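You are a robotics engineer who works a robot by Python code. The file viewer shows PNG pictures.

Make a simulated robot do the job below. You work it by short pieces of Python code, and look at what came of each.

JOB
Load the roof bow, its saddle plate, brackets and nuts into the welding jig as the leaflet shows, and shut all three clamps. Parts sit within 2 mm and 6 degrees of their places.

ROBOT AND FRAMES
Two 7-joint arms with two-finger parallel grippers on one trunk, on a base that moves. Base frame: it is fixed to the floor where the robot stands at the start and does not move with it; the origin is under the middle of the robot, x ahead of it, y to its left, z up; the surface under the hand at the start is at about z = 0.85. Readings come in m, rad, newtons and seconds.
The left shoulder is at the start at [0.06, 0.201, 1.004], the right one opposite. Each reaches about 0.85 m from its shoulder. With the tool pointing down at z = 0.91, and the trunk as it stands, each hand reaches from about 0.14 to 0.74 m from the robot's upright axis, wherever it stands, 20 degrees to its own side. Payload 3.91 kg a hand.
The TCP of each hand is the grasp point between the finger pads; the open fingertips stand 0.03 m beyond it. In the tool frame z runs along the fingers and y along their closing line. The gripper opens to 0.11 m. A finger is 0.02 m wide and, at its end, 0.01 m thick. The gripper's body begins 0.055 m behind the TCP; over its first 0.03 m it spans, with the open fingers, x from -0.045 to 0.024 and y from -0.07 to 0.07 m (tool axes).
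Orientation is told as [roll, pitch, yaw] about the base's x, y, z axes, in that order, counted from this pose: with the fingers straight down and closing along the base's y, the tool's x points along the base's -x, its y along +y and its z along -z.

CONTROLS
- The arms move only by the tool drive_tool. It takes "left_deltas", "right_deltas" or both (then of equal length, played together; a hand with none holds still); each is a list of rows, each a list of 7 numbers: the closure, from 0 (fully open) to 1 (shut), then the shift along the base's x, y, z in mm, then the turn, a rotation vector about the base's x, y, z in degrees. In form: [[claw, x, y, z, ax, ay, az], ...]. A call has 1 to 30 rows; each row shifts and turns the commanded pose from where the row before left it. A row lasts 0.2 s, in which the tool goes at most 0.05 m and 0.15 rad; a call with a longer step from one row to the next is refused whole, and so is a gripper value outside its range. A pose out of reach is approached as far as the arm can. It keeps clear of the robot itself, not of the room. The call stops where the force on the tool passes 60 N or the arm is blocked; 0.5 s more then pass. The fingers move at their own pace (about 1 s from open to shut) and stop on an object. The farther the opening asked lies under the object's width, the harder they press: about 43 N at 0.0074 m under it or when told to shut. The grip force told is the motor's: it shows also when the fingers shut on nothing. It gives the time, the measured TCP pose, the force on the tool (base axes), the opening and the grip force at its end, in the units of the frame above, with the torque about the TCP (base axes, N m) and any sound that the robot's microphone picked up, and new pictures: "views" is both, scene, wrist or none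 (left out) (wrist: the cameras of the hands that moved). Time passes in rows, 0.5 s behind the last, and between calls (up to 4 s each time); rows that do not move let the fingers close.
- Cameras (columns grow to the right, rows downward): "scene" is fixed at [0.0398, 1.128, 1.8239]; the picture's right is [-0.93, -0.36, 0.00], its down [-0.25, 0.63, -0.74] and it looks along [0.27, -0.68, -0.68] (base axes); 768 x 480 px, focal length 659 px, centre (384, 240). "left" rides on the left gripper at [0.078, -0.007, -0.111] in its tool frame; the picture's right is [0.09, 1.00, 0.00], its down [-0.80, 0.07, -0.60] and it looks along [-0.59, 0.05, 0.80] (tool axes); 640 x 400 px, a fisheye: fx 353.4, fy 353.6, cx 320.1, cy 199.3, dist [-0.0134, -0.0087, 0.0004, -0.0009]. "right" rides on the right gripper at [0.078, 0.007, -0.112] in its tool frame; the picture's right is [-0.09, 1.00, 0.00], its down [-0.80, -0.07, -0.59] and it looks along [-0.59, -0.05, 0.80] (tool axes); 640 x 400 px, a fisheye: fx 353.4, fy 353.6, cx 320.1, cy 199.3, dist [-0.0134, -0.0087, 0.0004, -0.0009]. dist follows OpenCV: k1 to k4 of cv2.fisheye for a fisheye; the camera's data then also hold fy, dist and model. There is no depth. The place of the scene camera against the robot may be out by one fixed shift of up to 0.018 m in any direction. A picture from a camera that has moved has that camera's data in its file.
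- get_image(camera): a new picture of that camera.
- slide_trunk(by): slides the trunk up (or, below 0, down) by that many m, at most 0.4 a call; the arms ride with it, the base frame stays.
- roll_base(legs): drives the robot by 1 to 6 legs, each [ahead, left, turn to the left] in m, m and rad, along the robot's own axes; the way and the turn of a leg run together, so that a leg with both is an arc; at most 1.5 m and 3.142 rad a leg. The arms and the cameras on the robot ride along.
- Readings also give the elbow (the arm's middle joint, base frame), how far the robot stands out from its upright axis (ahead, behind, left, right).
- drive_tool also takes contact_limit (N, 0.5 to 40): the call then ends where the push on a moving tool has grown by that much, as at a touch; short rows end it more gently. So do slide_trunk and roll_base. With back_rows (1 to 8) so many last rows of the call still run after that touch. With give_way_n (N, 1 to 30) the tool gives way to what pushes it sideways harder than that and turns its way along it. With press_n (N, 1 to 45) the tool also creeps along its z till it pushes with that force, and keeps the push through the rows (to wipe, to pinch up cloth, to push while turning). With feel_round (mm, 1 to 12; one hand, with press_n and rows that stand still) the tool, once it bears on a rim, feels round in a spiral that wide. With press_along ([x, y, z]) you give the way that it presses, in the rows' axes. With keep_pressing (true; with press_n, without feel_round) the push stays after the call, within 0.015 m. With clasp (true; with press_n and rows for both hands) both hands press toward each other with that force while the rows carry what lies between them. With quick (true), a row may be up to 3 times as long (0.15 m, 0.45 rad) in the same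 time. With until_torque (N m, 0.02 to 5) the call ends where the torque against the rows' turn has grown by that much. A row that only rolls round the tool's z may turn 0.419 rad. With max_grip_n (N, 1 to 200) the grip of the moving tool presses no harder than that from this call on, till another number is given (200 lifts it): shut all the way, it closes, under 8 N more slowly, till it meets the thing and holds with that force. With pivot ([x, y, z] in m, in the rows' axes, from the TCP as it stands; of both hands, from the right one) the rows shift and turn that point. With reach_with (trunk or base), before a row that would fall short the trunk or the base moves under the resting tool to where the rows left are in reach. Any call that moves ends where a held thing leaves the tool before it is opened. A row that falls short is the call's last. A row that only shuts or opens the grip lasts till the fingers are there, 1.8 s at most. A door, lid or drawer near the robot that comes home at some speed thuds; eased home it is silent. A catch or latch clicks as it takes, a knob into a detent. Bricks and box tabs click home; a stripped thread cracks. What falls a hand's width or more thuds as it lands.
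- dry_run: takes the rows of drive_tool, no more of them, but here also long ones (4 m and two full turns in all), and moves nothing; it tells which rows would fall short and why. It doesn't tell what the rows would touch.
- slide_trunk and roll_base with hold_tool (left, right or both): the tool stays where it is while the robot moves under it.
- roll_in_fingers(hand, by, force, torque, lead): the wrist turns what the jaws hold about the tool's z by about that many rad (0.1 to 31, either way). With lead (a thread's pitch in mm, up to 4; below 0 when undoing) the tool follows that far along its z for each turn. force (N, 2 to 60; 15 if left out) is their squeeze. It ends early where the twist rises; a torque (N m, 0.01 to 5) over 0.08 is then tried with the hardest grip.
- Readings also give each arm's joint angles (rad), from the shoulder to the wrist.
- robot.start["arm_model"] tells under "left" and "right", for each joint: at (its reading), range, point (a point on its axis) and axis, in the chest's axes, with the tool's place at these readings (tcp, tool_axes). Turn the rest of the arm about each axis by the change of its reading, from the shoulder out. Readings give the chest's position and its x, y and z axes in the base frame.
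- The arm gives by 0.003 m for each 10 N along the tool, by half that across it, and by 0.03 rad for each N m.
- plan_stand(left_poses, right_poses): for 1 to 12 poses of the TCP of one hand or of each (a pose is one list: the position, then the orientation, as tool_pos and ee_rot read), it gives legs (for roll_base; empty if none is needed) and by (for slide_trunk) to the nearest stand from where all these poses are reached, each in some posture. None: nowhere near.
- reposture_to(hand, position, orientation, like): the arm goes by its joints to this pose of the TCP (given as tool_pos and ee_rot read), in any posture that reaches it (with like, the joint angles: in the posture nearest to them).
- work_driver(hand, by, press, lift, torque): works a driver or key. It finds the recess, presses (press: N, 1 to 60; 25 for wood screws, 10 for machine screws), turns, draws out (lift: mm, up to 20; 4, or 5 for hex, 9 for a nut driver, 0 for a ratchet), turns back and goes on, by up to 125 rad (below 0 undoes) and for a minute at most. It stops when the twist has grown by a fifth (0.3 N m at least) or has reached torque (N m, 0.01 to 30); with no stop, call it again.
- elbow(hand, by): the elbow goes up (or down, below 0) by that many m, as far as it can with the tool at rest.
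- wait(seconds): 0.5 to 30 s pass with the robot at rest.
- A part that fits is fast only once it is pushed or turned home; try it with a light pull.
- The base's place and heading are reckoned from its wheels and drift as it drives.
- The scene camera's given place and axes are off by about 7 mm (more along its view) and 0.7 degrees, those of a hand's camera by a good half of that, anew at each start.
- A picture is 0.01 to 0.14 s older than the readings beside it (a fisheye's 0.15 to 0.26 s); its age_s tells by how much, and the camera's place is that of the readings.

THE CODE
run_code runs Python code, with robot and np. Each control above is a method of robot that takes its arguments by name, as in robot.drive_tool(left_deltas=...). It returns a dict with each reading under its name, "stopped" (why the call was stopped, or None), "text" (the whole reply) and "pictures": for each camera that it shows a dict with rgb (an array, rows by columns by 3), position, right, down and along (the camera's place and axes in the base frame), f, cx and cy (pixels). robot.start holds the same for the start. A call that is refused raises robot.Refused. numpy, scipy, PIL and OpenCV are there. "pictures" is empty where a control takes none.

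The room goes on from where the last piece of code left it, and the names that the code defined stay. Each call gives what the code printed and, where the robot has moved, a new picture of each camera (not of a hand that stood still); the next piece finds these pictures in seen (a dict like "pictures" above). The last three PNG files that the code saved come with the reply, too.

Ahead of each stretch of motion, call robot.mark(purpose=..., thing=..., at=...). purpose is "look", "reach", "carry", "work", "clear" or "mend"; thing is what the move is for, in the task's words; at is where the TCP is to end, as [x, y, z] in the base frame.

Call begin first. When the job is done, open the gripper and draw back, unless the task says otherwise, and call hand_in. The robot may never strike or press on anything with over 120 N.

Request:
begin()

```text
The code runs in /workdir/runs/start0.
t: 0.0
left_tool_pos: [0.4503, 0.2873, 1.129]
left_ee_rot: [-0.001, 0.0, 0.001]
left_force: [0.2, -0.1, -1.2]
left_torque: [-0.01, -0.03, 0.02]
left_finger_gap: 0.1103
left_grip_force: 0.1
left_joint angles: [-0.098, 0.234, -0.016, 1.299, -0.346, 1.635, 0.063]
left_elbow: [0.1377, 0.3067, 1.3164]
right_tool_pos: [0.3753, -0.0421, 1.1644]
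right_ee_rot: [-0.001, -0.001, 0.0]
right_force: [0.0, -0.2, -0.4]
right_torque: [0.01, 0.0, 0.01]
right_finger_gap: 0.11
right_grip_force: 0.0
right_joint angles: [-0.75, 0.318, -0.042, 1.356, -0.253, 1.698, 0.705]
right_elbow: [0.1385, -0.2472, 1.3335]
trunk travel left (down, up): [-0.448, 0.142]
robot x, y, heading: [0.002, -0.0002, 0.002]
stands out: [0.496, 0.287, 0.371, 0.32]
chest position: [0.001, 0.0011, 1.0041]
chest axes: [[1.0, 0.0, -0.0015], [0.0, 1.0, -0.0005], [0.0015, 0.0005, 1.0]]
at 0 s; pictures: scene, right, left
```

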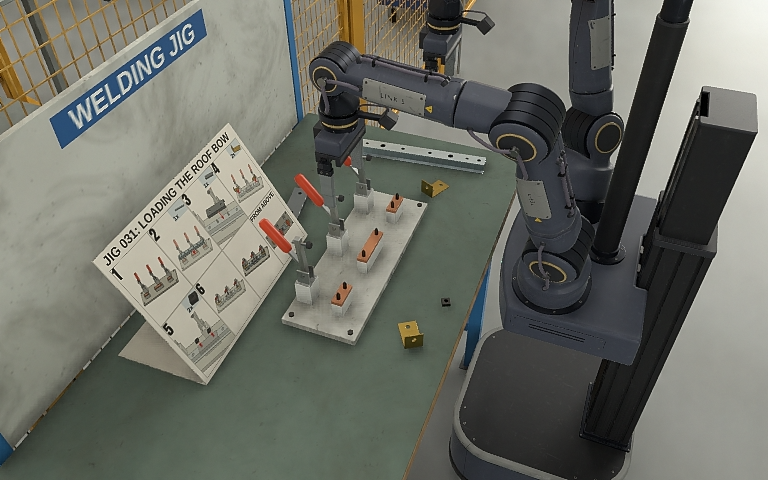

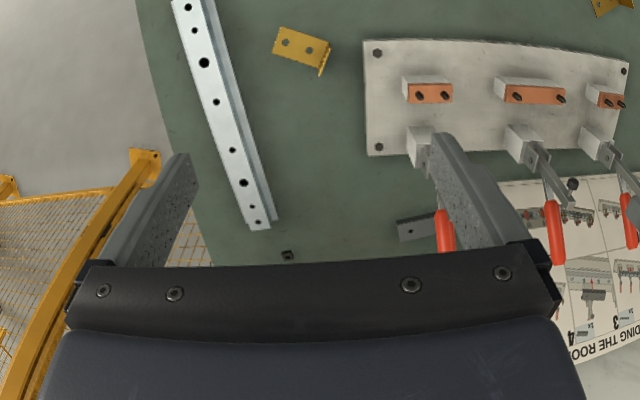

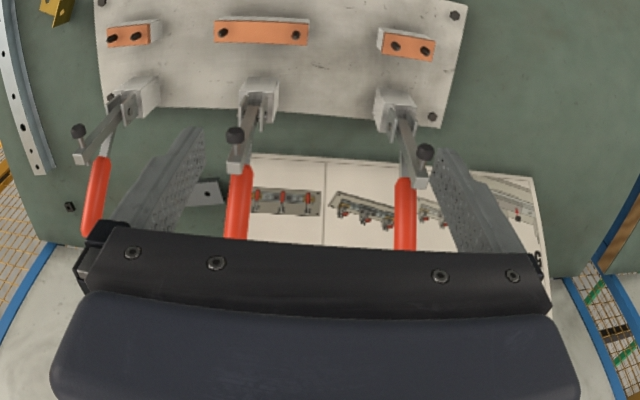

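```python
from PIL import Image
import cv2, os
print(robot.start.keys())
P=robot.start['pictures']
for k,v in P.items():
    print(k,{a:b for a,b in v.items() if a!='rgb'})
print(robot.start['arm_model'])
def crop(rgb,box,s,name):
    im=Image.fromarray(np.asarray(rgb).astype(np.uint8)).crop(box)
    im=im.resize((int(im.width*s),int(im.height*s)),Image.LANCZOS); im.save(name); return im
sc=P['scene']['rgb']
crop(sc,(85,110,315,395),4,'a.png')
crop(sc,(250,120,510,360),4,'b.png')
print(os.listdir('.'))
```

```text
dict_keys(['stopped', 'text', 't', 'left_tool_pos', 'left_ee_rot', 'left_force', 'left_torque', 'left_finger_gap', 'left_grip_force', 'left_joint angles', 'left_elbow', 'right_tool_pos', 'right_ee_rot', 'right_force', 'right_torque', 'right_finger_gap', 'right_grip_force', 'right_joint angles', 'right_elbow', 'trunk travel left (down, up)', 'robot x, y, heading', 'stands out', 'chest position', 'chest axes', 'pictures', 'arm_model'])
scene {'position': array([0.0398, 1.128 , 1.8239]), 'right': array([-0.9315, -0.3637,  0.    ]), 'down': array([-0.2465,  0.6313, -0.7353]), 'along': array([ 0.2674, -0.6849, -0.6778]), 'f': 659.4, 'cx': 384.0, 'cy': 240.0, 'age_s': 0.108}
right {'position': array([ 0.2954, -0.0356,  1.2759]), 'right': array([9.010e-02, 9.959e-01, 5.000e-04]), 'down': array([ 0.8016, -0.0728,  0.5935]), 'along': array([ 0.5911, -0.053 , -0.8049]), 'f': 353.4, 'cx': 320.1, 'cy': 199.3, 'fy': 353.6, 'dist': array([-0.0134, -0.0087,  0.0004, -0.0009]), 'model': 'fisheye', 'age_s': 0.203}
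left {'position': array([0.371 , 0.2808, 1.2408]), 'right': array([-0.0857,  0.9963,  0.0012]), 'down': array([0.8013, 0.0681, 0.5943]), 'along': array([ 0.5921,  0.0519, -0.8042]), 'f': 353.4, 'cx': 320.1, 'cy': 199.3, 'fy': 353.6, 'dist': array([-0.0134, -0.0087,  0.0004, -0.0009]), 'model': 'fisheye', 'age_s': 0.214}
{'left': {'at': [-0.09739, 0.23387, -0.01623, 1.29765, -0.34592, 1.6352, 0.06336], 'range': [[-2.25147, 2.25147], [-1.46608, 2.05949], [-2.56563, 2.56563], [0.03491, 2.6529], [-2.86234, 2.86234], [-2.00713, 2.00713], [-3.00197, 3.00197]], 'point': [[0.0587, 0.1458, -0.1508], [0.0585, 0.2009, 0.0004], [0.0817, 0.2325, 0.0939], [0.1359, 0.3063, 0.3121], [0.2354, 0.3, 0.3187], [0.4466, 0.2866, 0.3328], [0.4468, 0.2866, 0.2628]], 'axis': [[-0.0014, 0.3424, 0.9396], [0.0978, 0.9351, -0.3407], [-0.2292, -0.3119, -0.9221], [0.0821, 0.9377, -0.3376], [-0.9958, 0.0633, -0.0664], [0.0634, 0.998, 0.0007], [-0.0021, -0.0005, 1.0]], 'slides': [False, False, False, False, False, False, False], 'tcp': [0.4471, 0.2867, 0.1278], 'tool_axes': [[-1.0, 0.0, -0.0021], [0.0, 1.0, 0.0006], [0.0021, 0.0005, -1.0]]}, 'right': {'at': [-0.75067, 0.31713, -0.04259, 1.35525, -0.25272, 1.69768, 0.70546], 'range': [[-2.25147, 2.25147], [-1.46608, 2.05949], [-2.56563, 2.56563], [0.03491, 2.6529], [-2.86234, 2.86234], [-2.00713, 2.00713], [-3.00197, 3.00197]], 'point': [[0.0587, -0.1467, -0.1509], [0.0585, -0.2019, 0.0002], [0.0815, -0.2148, 0.0981], [0.135, -0.2447, 0.3266], [0.2104, -0.1805, 0.3395], [0.3706, -0.0441, 0.3668], [0.3708, -0.0441, 0.2968]], 'axis': [[0.0014, 0.3434, -0.9392], [-0.6825, 0.6868, 0.2501], [0.2265, -0.1265, 0.9658], [-0.6523, 0.7166, 0.2469], [0.755, 0.643, 0.1286], [-0.6483, 0.7614, -0.0011], [0.0022, 0.0005, -1.0]], 'slides': [False, False, False, False, False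, False, False], 'tcp': [0.3711, -0.044, 0.1618], 'tool_axes': [[-1.0, 0.0001, -0.0022], [0.0001, 1.0, 0.0005], [0.0022, 0.0005, -1.0]]}}
['now.json', '.link', '.new', 'a.png', '.mark', '.shown', 'printed.txt', 'pics', 'b.png']
at 0 s; pictures: a.png, b.png
```

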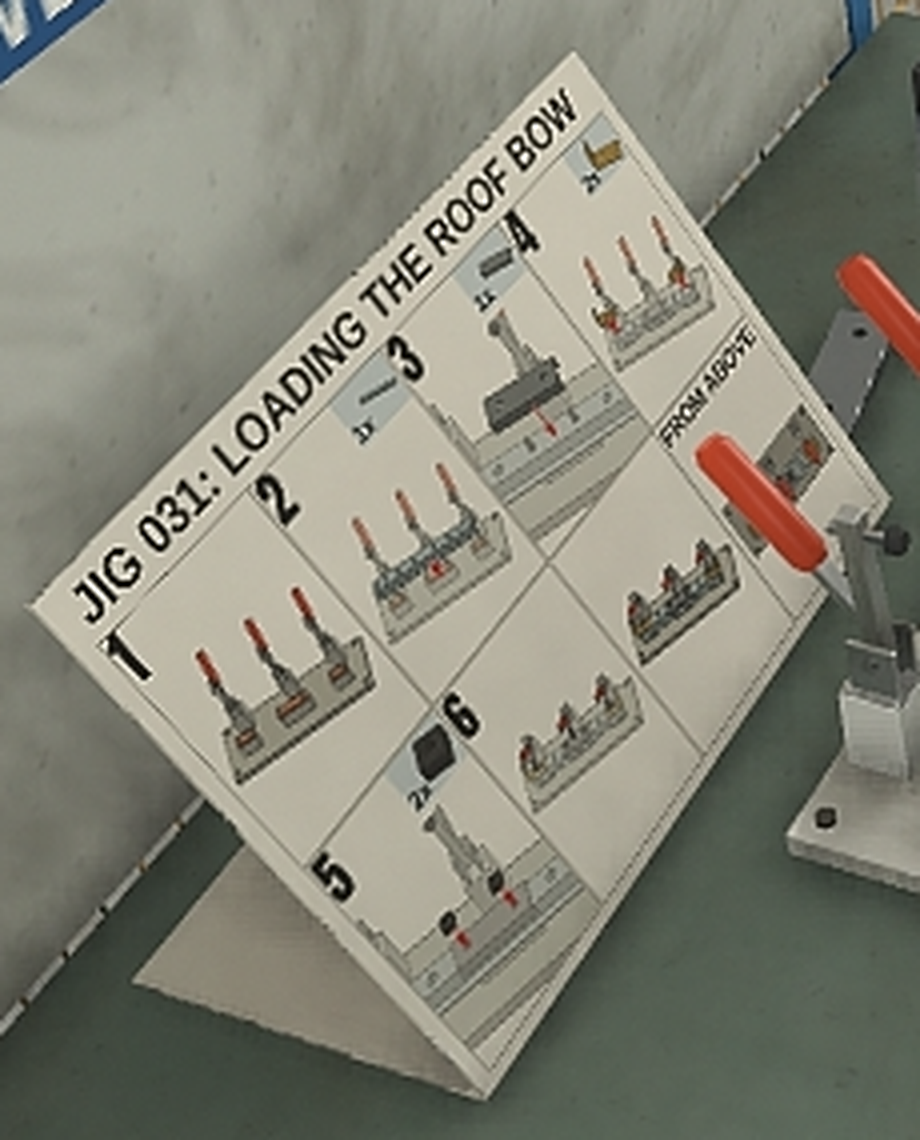

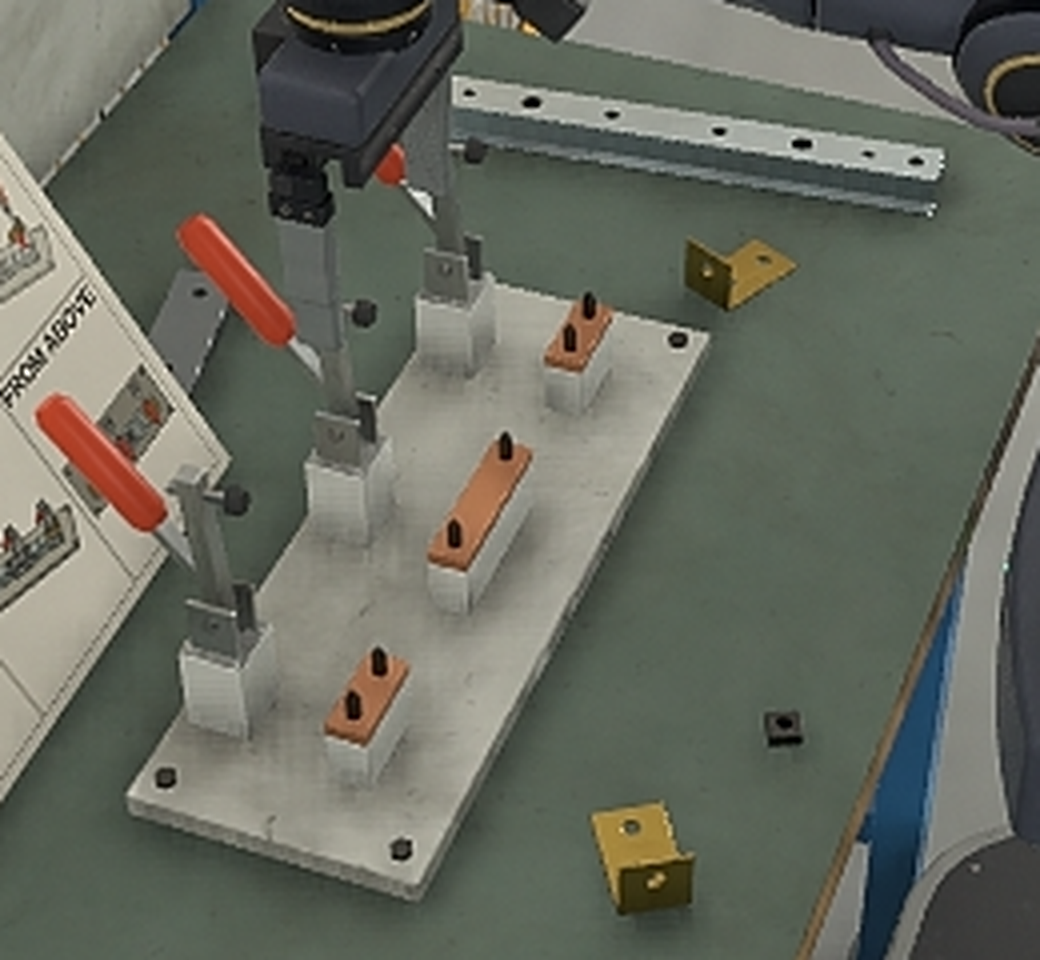

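```python
from scipy.spatial.transform import Rotation as Rot
from scipy.optimize import least_squares
def ray(c,u,v):
    x=(u-c['cx'])/c['f']; y=(v-c['cy'])/c.get('fy',c['f'])
    if c.get('model')=='fisheye':
        td=np.hypot(x,y); k=c['dist']; th=td
        for _ in range(12):
            th=td/(1+k[0]*th**2+k[1]*th**4+k[2]*th**6+k[3]*th**8)
        s=np.sin(th)/max(td,1e-12); d=np.array([x*s,y*s,np.cos(th)])
    else: d=np.array([x,y,1.])
    w=d[0]*np.array(c['right'])+d[1]*np.array(c['down'])+d[2]*np.array(c['along'])
    return w/np.linalg.norm(w)
def proj(c,p):
    p=np.asarray(p,float); q=p-np.array(c['position'])
    x=q@np.array(c['right']);y=q@np.array(c['down']);z=q@np.array(c['along'])
    if c.get('model')=='fisheye':
        r=np.hypot(x,y); th=np.arctan2(r,z); k=c['dist']
        td=th*(1+k[0]*th**2+k[1]*th**4+k[2]*th**6+k[3]*th**8)
        s=td/np.maximum(r,1e-12)
        return np.stack([c['cx']+c['f']*x*s,c['cy']+c['fy']*y*s],-1)
    return np.stack([c['cx']+c['f']*x/z,c['cy']+c['f']*y/z],-1)
def onz(c,u,v,z):
    d=ray(c,u,v); o=np.array(c['position']); return o+d*(z-o[2])/d[2]
def tri(obs):
    A=np.zeros((3,3));b=np.zeros(3)
    for c,u,v in obs:
        d=ray(c,u,v);M=np.eye(3)-np.outer(d,d);A+=M;b+=M@np.array(c['position'])
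    p=np.linalg.solve(A,b)
    return p,[np.round(proj(c,p)-[u,v],1) for c,u,v in obs]
def avg(cam,n=6):
    L=[robot.get_image(camera=cam)['pictures'][cam] for _ in range(n)]
    c=dict(L[-1]); c['rgb']=np.mean([np.asarray(l['rgb'],float) for l in L],0).round().astype(np.uint8); return c
np.set_printoptions(precision=4,suppress=True,linewidth=150)
S0=avg('scene',8);L0=avg('left');R0=avg('right')
src=np.float32([[93,261],[228.5,123],[307.5,234.5],[206.5,384.5]])
dst=np.float32([[0,0],[1500,0],[1500,900],[0,900]])
H=cv2.getPerspectiveTransform(src,dst)
Image.fromarray(cv2.warpPerspective(S0['rgb'],H,(1500,900),flags=cv2.INTER_CUBIC)).save('a.png')
crop(L0['rgb'],(0,0,640,280),2.5,'b.png')
crop(R0['rgb'],(140,0,640,400),3,'c.png')
```

```text
at 0 s; pictures: a.png, b.png, c.png
```

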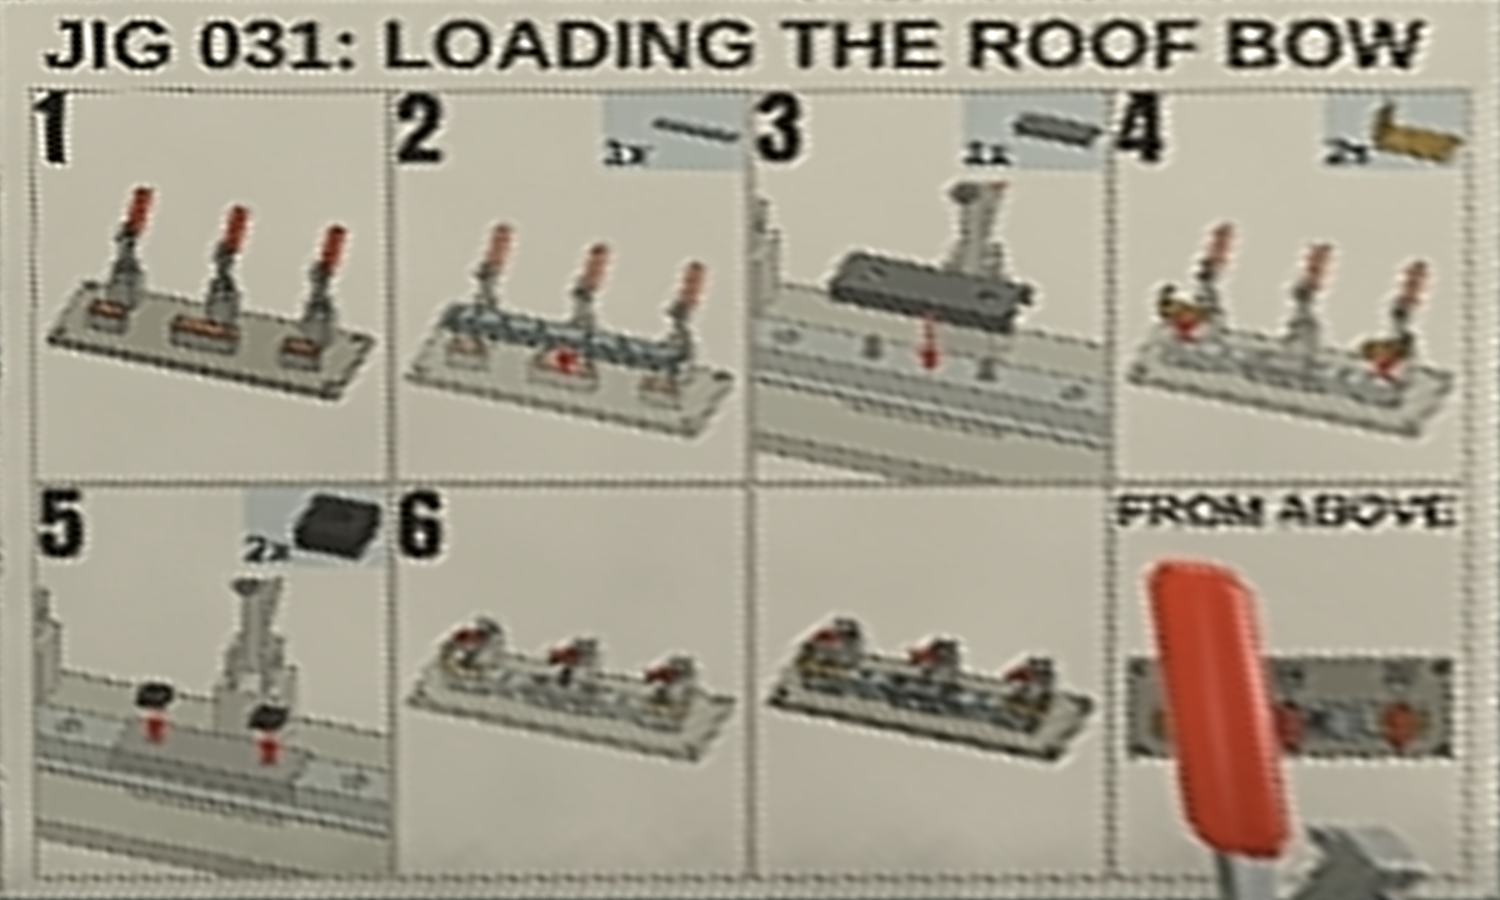

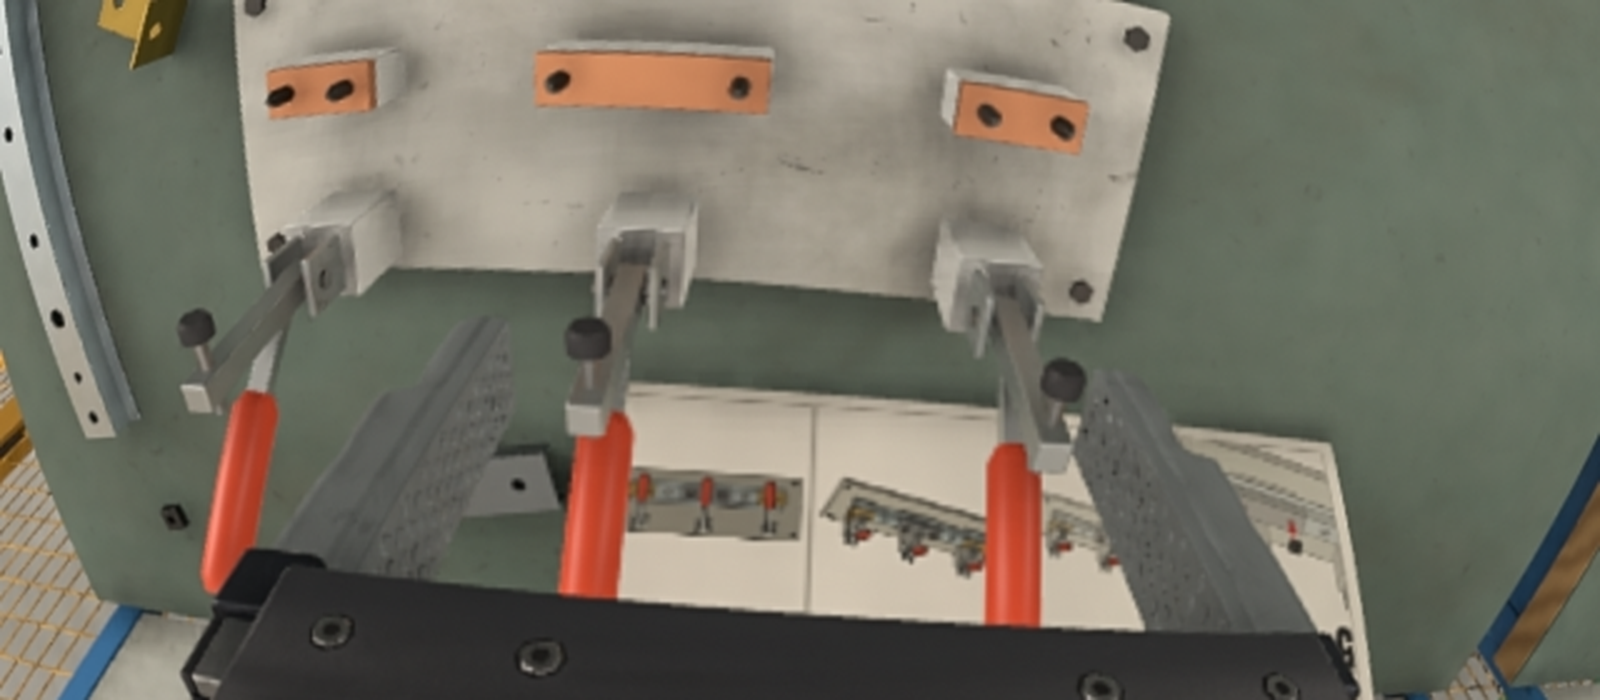

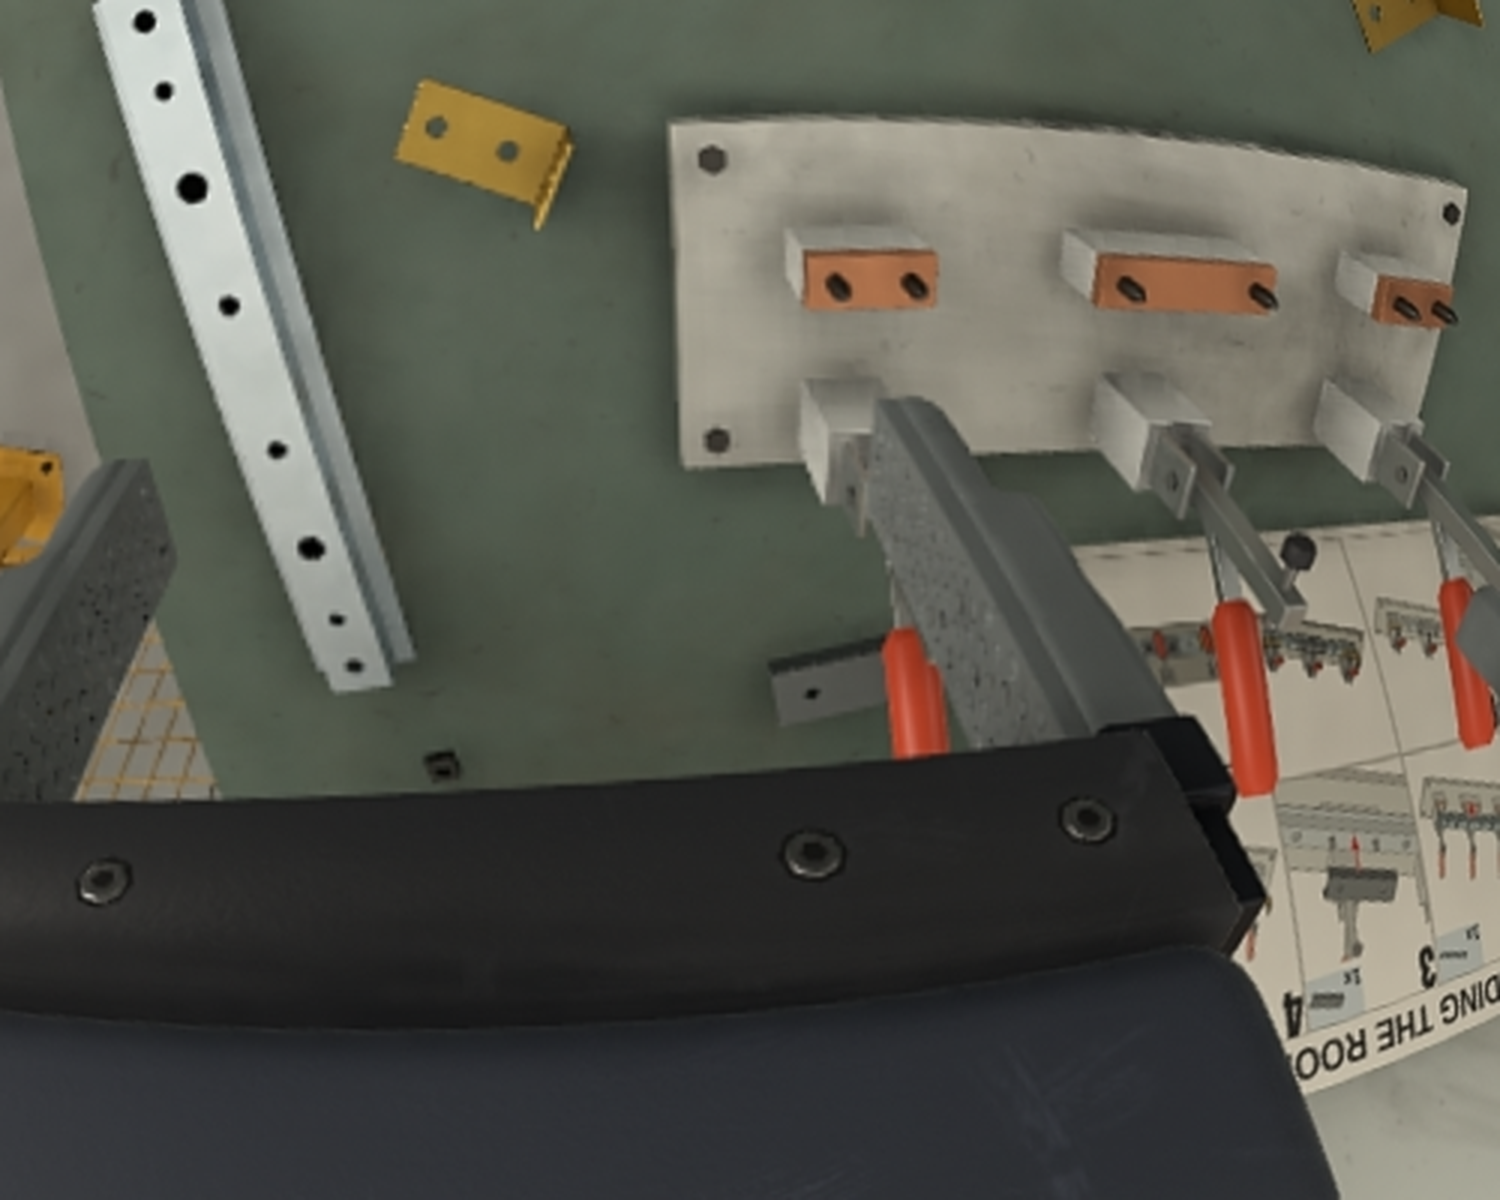

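```python
from PIL import ImageDraw
def zoom(c,box,s,name,pts=None,step=10,gain=1.0):
    rgb=c['rgb'] if isinstance(c,dict) else c
    a=np.asarray(rgb).astype(float)
    if gain!=1: a=255*(a/255)**(1/gain)
    im=Image.fromarray(a.clip(0,255).astype(np.uint8)).crop(box)
    im=im.resize((int(im.width*s),int(im.height*s)),Image.BICUBIC)
    d=ImageDraw.Draw(im)
    for u in range((box[0]//step+1)*step,box[2],step):
        x=(u+.5-box[0])*s; d.line([x,0,x,7],fill=(255,255,0)); d.text((x-8,8),str(u),fill=(255,255,0))
        for v in range((box[1]//step+1)*step,box[3],step):
            y=(v+.5-box[1])*s; d.rectangle([x-.5,y-.5,x+.5,y+.5],fill=(0,255,255))
    for v in range((box[1]//step+1)*step,box[3],step):
        y=(v+.5-box[1])*s; d.line([0,y,7,y],fill=(255,255,0)); d.text((9,y-5),str(v),fill=(255,255,0))
    if pts is not None:
        for p in pts:
            q=proj(c,p) if len(p)==3 else p
            x=(q[0]+.5-box[0])*s;y=(q[1]+.5-box[1])*s
            d.line([x-4,y,x+4,y],fill=(255,0,255));d.line([x,y-4,x,y+4],fill=(255,0,255))
    if name: im.save(name)
    return im
zoom(S0,(270,170,460,355),7,'a.png')
zoom(L0,(85,0,475,135),4.5,'b.png')
zoom(R0,(350,25,640,175),6,'c.png')
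```

```text
at 0 s; pictures: a.png, b.png, c.png
```

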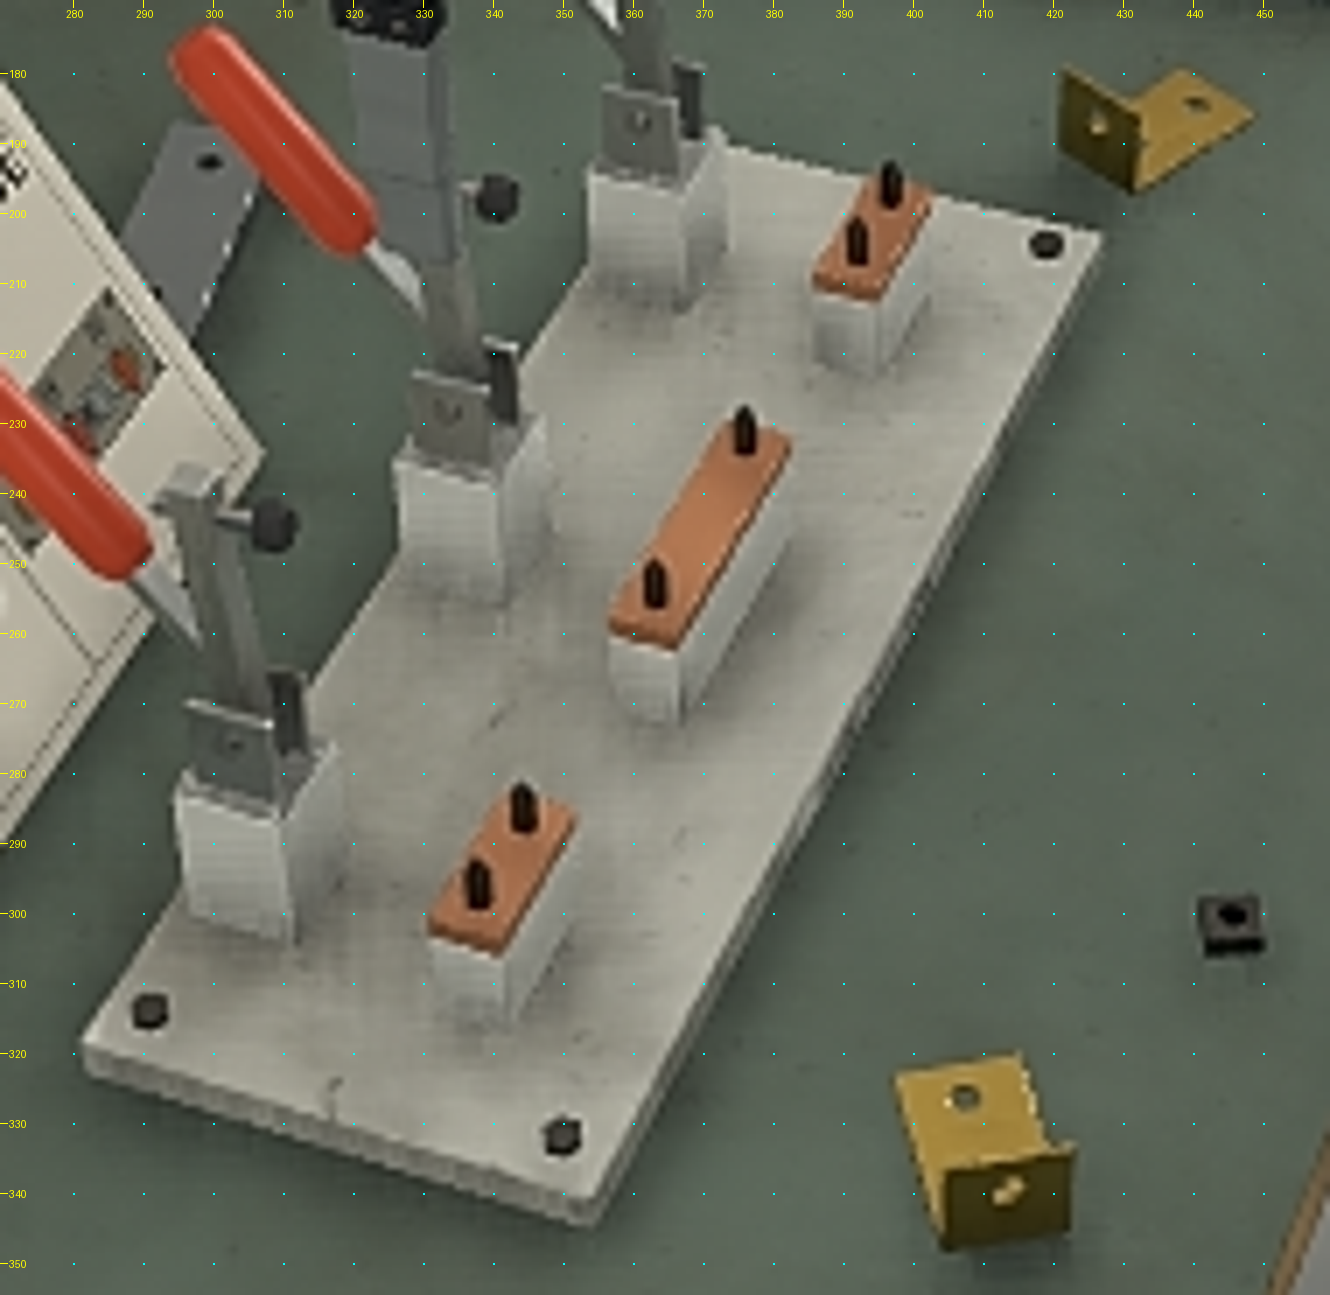

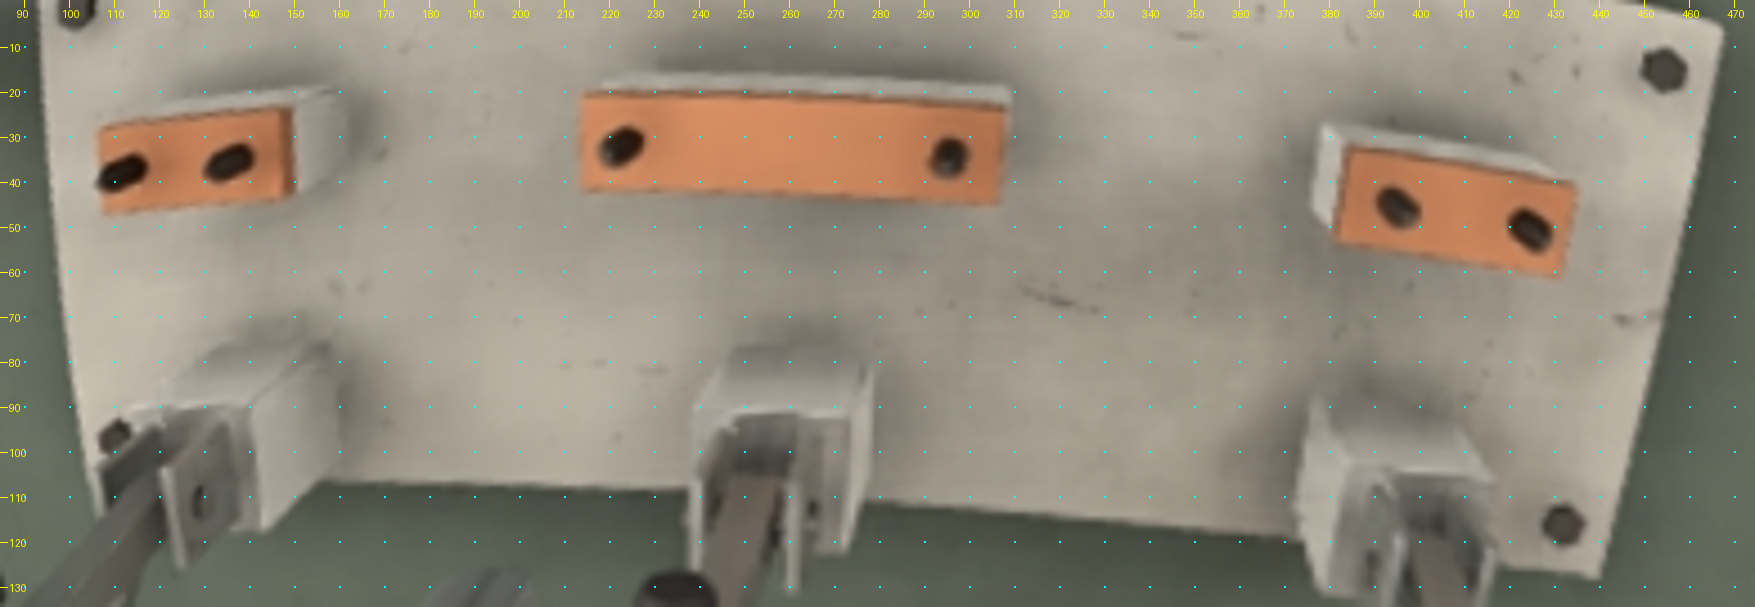

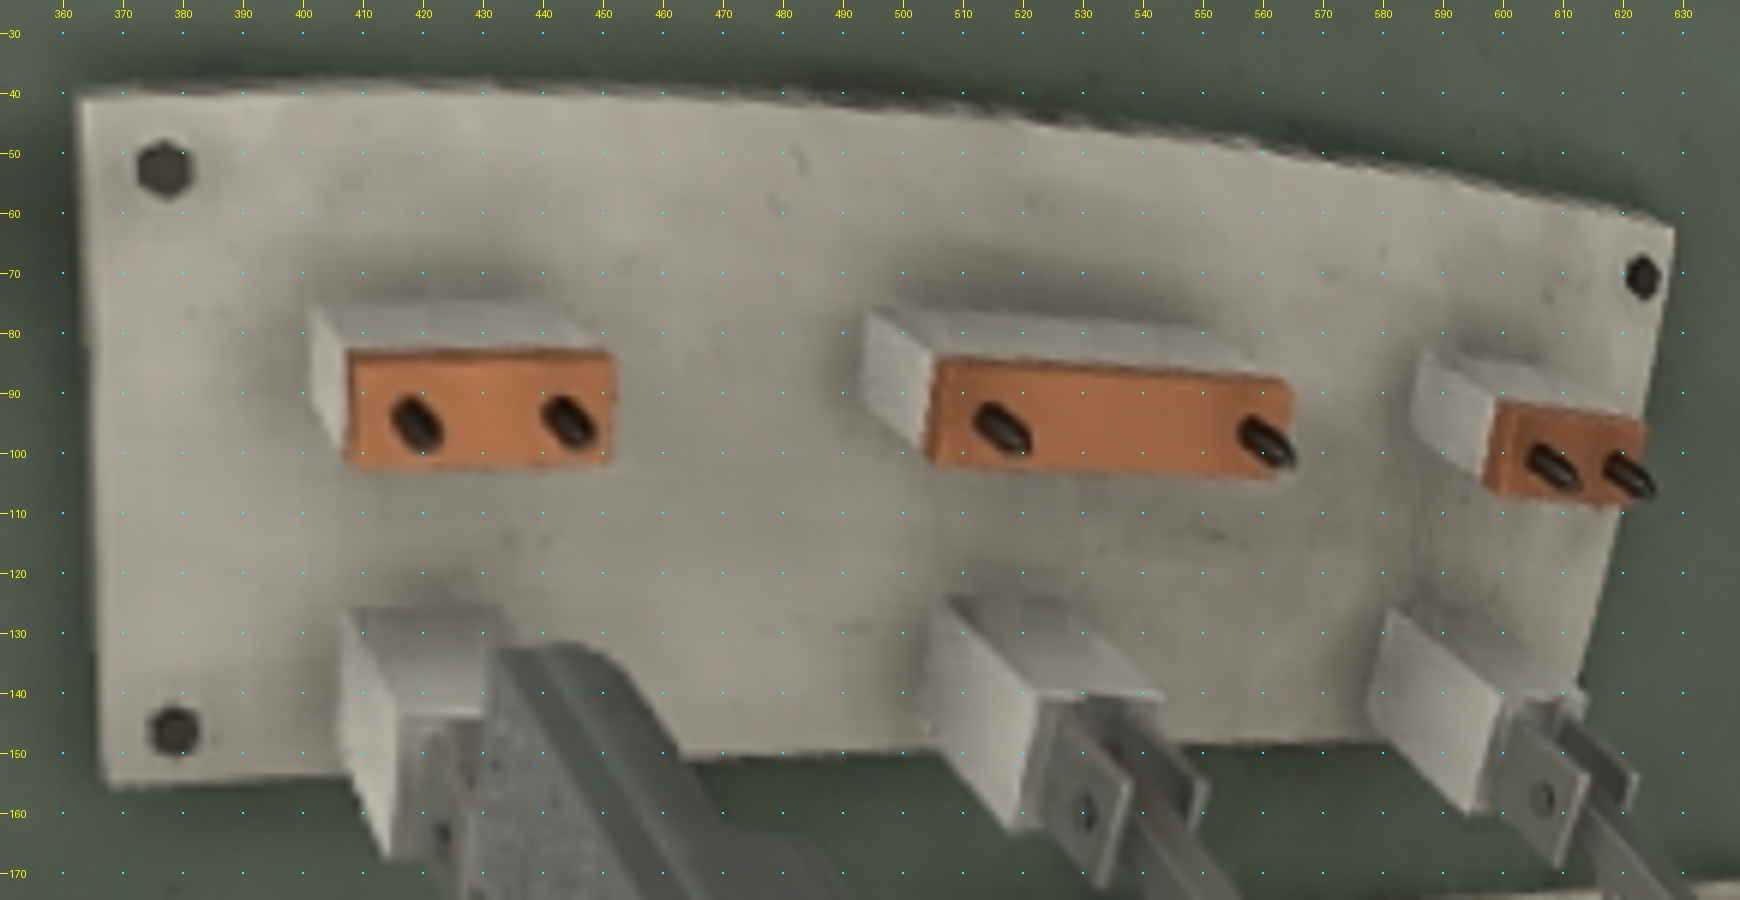

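```python
zoom(S0,(335,125,500,205),10,'a.png')
zoom(R0,(160,0,350,275),5,'b.png')
zoom(L0,(0,0,290,260),5,'c.png')
obs={
'boltNR':[(S0,418.9,204.3),(L0,101.3,2),(R0,377,52.8)],
'boltFR':[(L0,110,96.3),(R0,378.6,146.4)],
'boltNL':[(S0,349.8,331.7),(L0,454.2,15.1),(R0,623.2,70.7)],
'boltFL':[(S0,290.9,313.8),(L0,431.8,116.2)],
'cNL':[(S0,354,341),(L0,467.3,6),(R0,628.5,62.5)],
'tip0':[(S0,396.7,192.7),(L0,107.2,40),(R0,421,98.3)],
'tip1':[(S0,391.8,200.5),(L0,131.7,38),(R0,447.3,98)],
'tip2':[(S0,375.7,227.8),(L0,220,34.2),(R0,520.5,99.3)],
'tip3':[(S0,362.8,249.5),(L0,295,37),(R0,564.7,101.7)],
'tip4':[(S0,344,281.5),(L0,397,48),(R0,612.7,106)],
'tip5':[(S0,337.6,292.3),(L0,427,53.3),(R0,625,107)],
'midNR':[(S0,382.5,232.3),(L0,213.8,20.7),(R0,506,84.7)],
'midNL':[(S0,366,260.3),(L0,307.7,23),(R0,565.3,88.7)],
'midFL':[(S0,356.5,258),(L0,306.5,45.2),(R0,562.5,104.5)],
'midFR':[(L0,213.4,42),(R0,505,102)],
}
for k,o in obs.items():
    print(k,*tri(o), tri([x for x in o if x[0] is not S0])[0] if sum(x[0] is not S0 for x in o)>1 else '')
```

```text
boltNR [0.3889 0.0242 0.8649] [array([-1.4,  1.5]), array([-4.3,  1. ]), array([ 1.2, -2. ])] [0.3911 0.0244 0.8565]
boltFR [0.5166 0.0235 0.859 ] [array([-0.7,  3. ]), array([ 0.3, -2.9])] [0.5166 0.0235 0.859 ]
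boltNL [0.389  0.4222 0.8703] [array([-2.8, -0.3]), array([-2.3, -2.1]), array([ 0.9, -1.8])] [0.3923 0.4269 0.8651]
boltFL [0.5085 0.4226 0.8722] [array([-1.6, -0.7]), array([ 0. , -2.9])] 
cNL [0.3748 0.4368 0.8666] [array([-3. , -0.4]), array([-2.1, -2.6]), array([ 0.8, -1.6])] [0.3781 0.4419 0.8611]
tip0 [0.4287 0.0642 0.9177] [array([-1.5,  1.2]), array([-4.4,  1.5]), array([ 1.2, -2.8])] [0.4315 0.065  0.9115]
tip1 [0.4289 0.095  0.9188] [array([-1.6,  1.3]), array([-5. ,  1.1]), array([ 1.5, -2.6])] [0.432  0.0962 0.9118]
tip2 [0.4287 0.1903 0.9207] [array([-2. ,  0.7]), array([-4.6,  0.2]), array([ 1.6, -2.7])] [0.432  0.1925 0.9148]
tip3 [0.4287 0.2601 0.922 ] [array([-2.3,  0.2]), array([-4.2, -0.6]), array([ 1.5, -2.6])] [0.4323 0.263  0.9165]
tip4 [0.4285 0.3535 0.9236] [array([-2.6, -0.6]), array([-2.5, -1.1]), array([ 0.9, -2.8])] [0.4318 0.3563 0.9207]
tip5 [0.4285 0.3828 0.9235] [array([-2.6, -0.7]), array([-2.1, -1.5]), array([ 0.8, -2.6])] [0.4318 0.3857 0.9208]
midNR [0.4181 0.1785 0.9012] [array([-1.9,  0.9]), array([-4.6,  0.1]), array([ 1.6, -2.3])] [0.4212 0.1807 0.8944]
midNL [0.4173 0.2705 0.9056] [array([-2. ,  0.2]), array([-3.5, -0.5]), array([ 1.3, -2.2])] [0.4202 0.2732 0.9005]
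midFL [0.4389 0.2707 0.9053] [array([-2.5, -0. ]), array([-3.7, -0.9]), array([ 1.4, -2.8])] [0.4429 0.2737 0.9   ]
midFR [0.4431 0.1809 0.8969] [array([-0.6,  2.2]), array([ 0.3, -1.8])] [0.4431 0.1809 0.8969]
at 0 s; pictures: a.png, b.png, c.png
```

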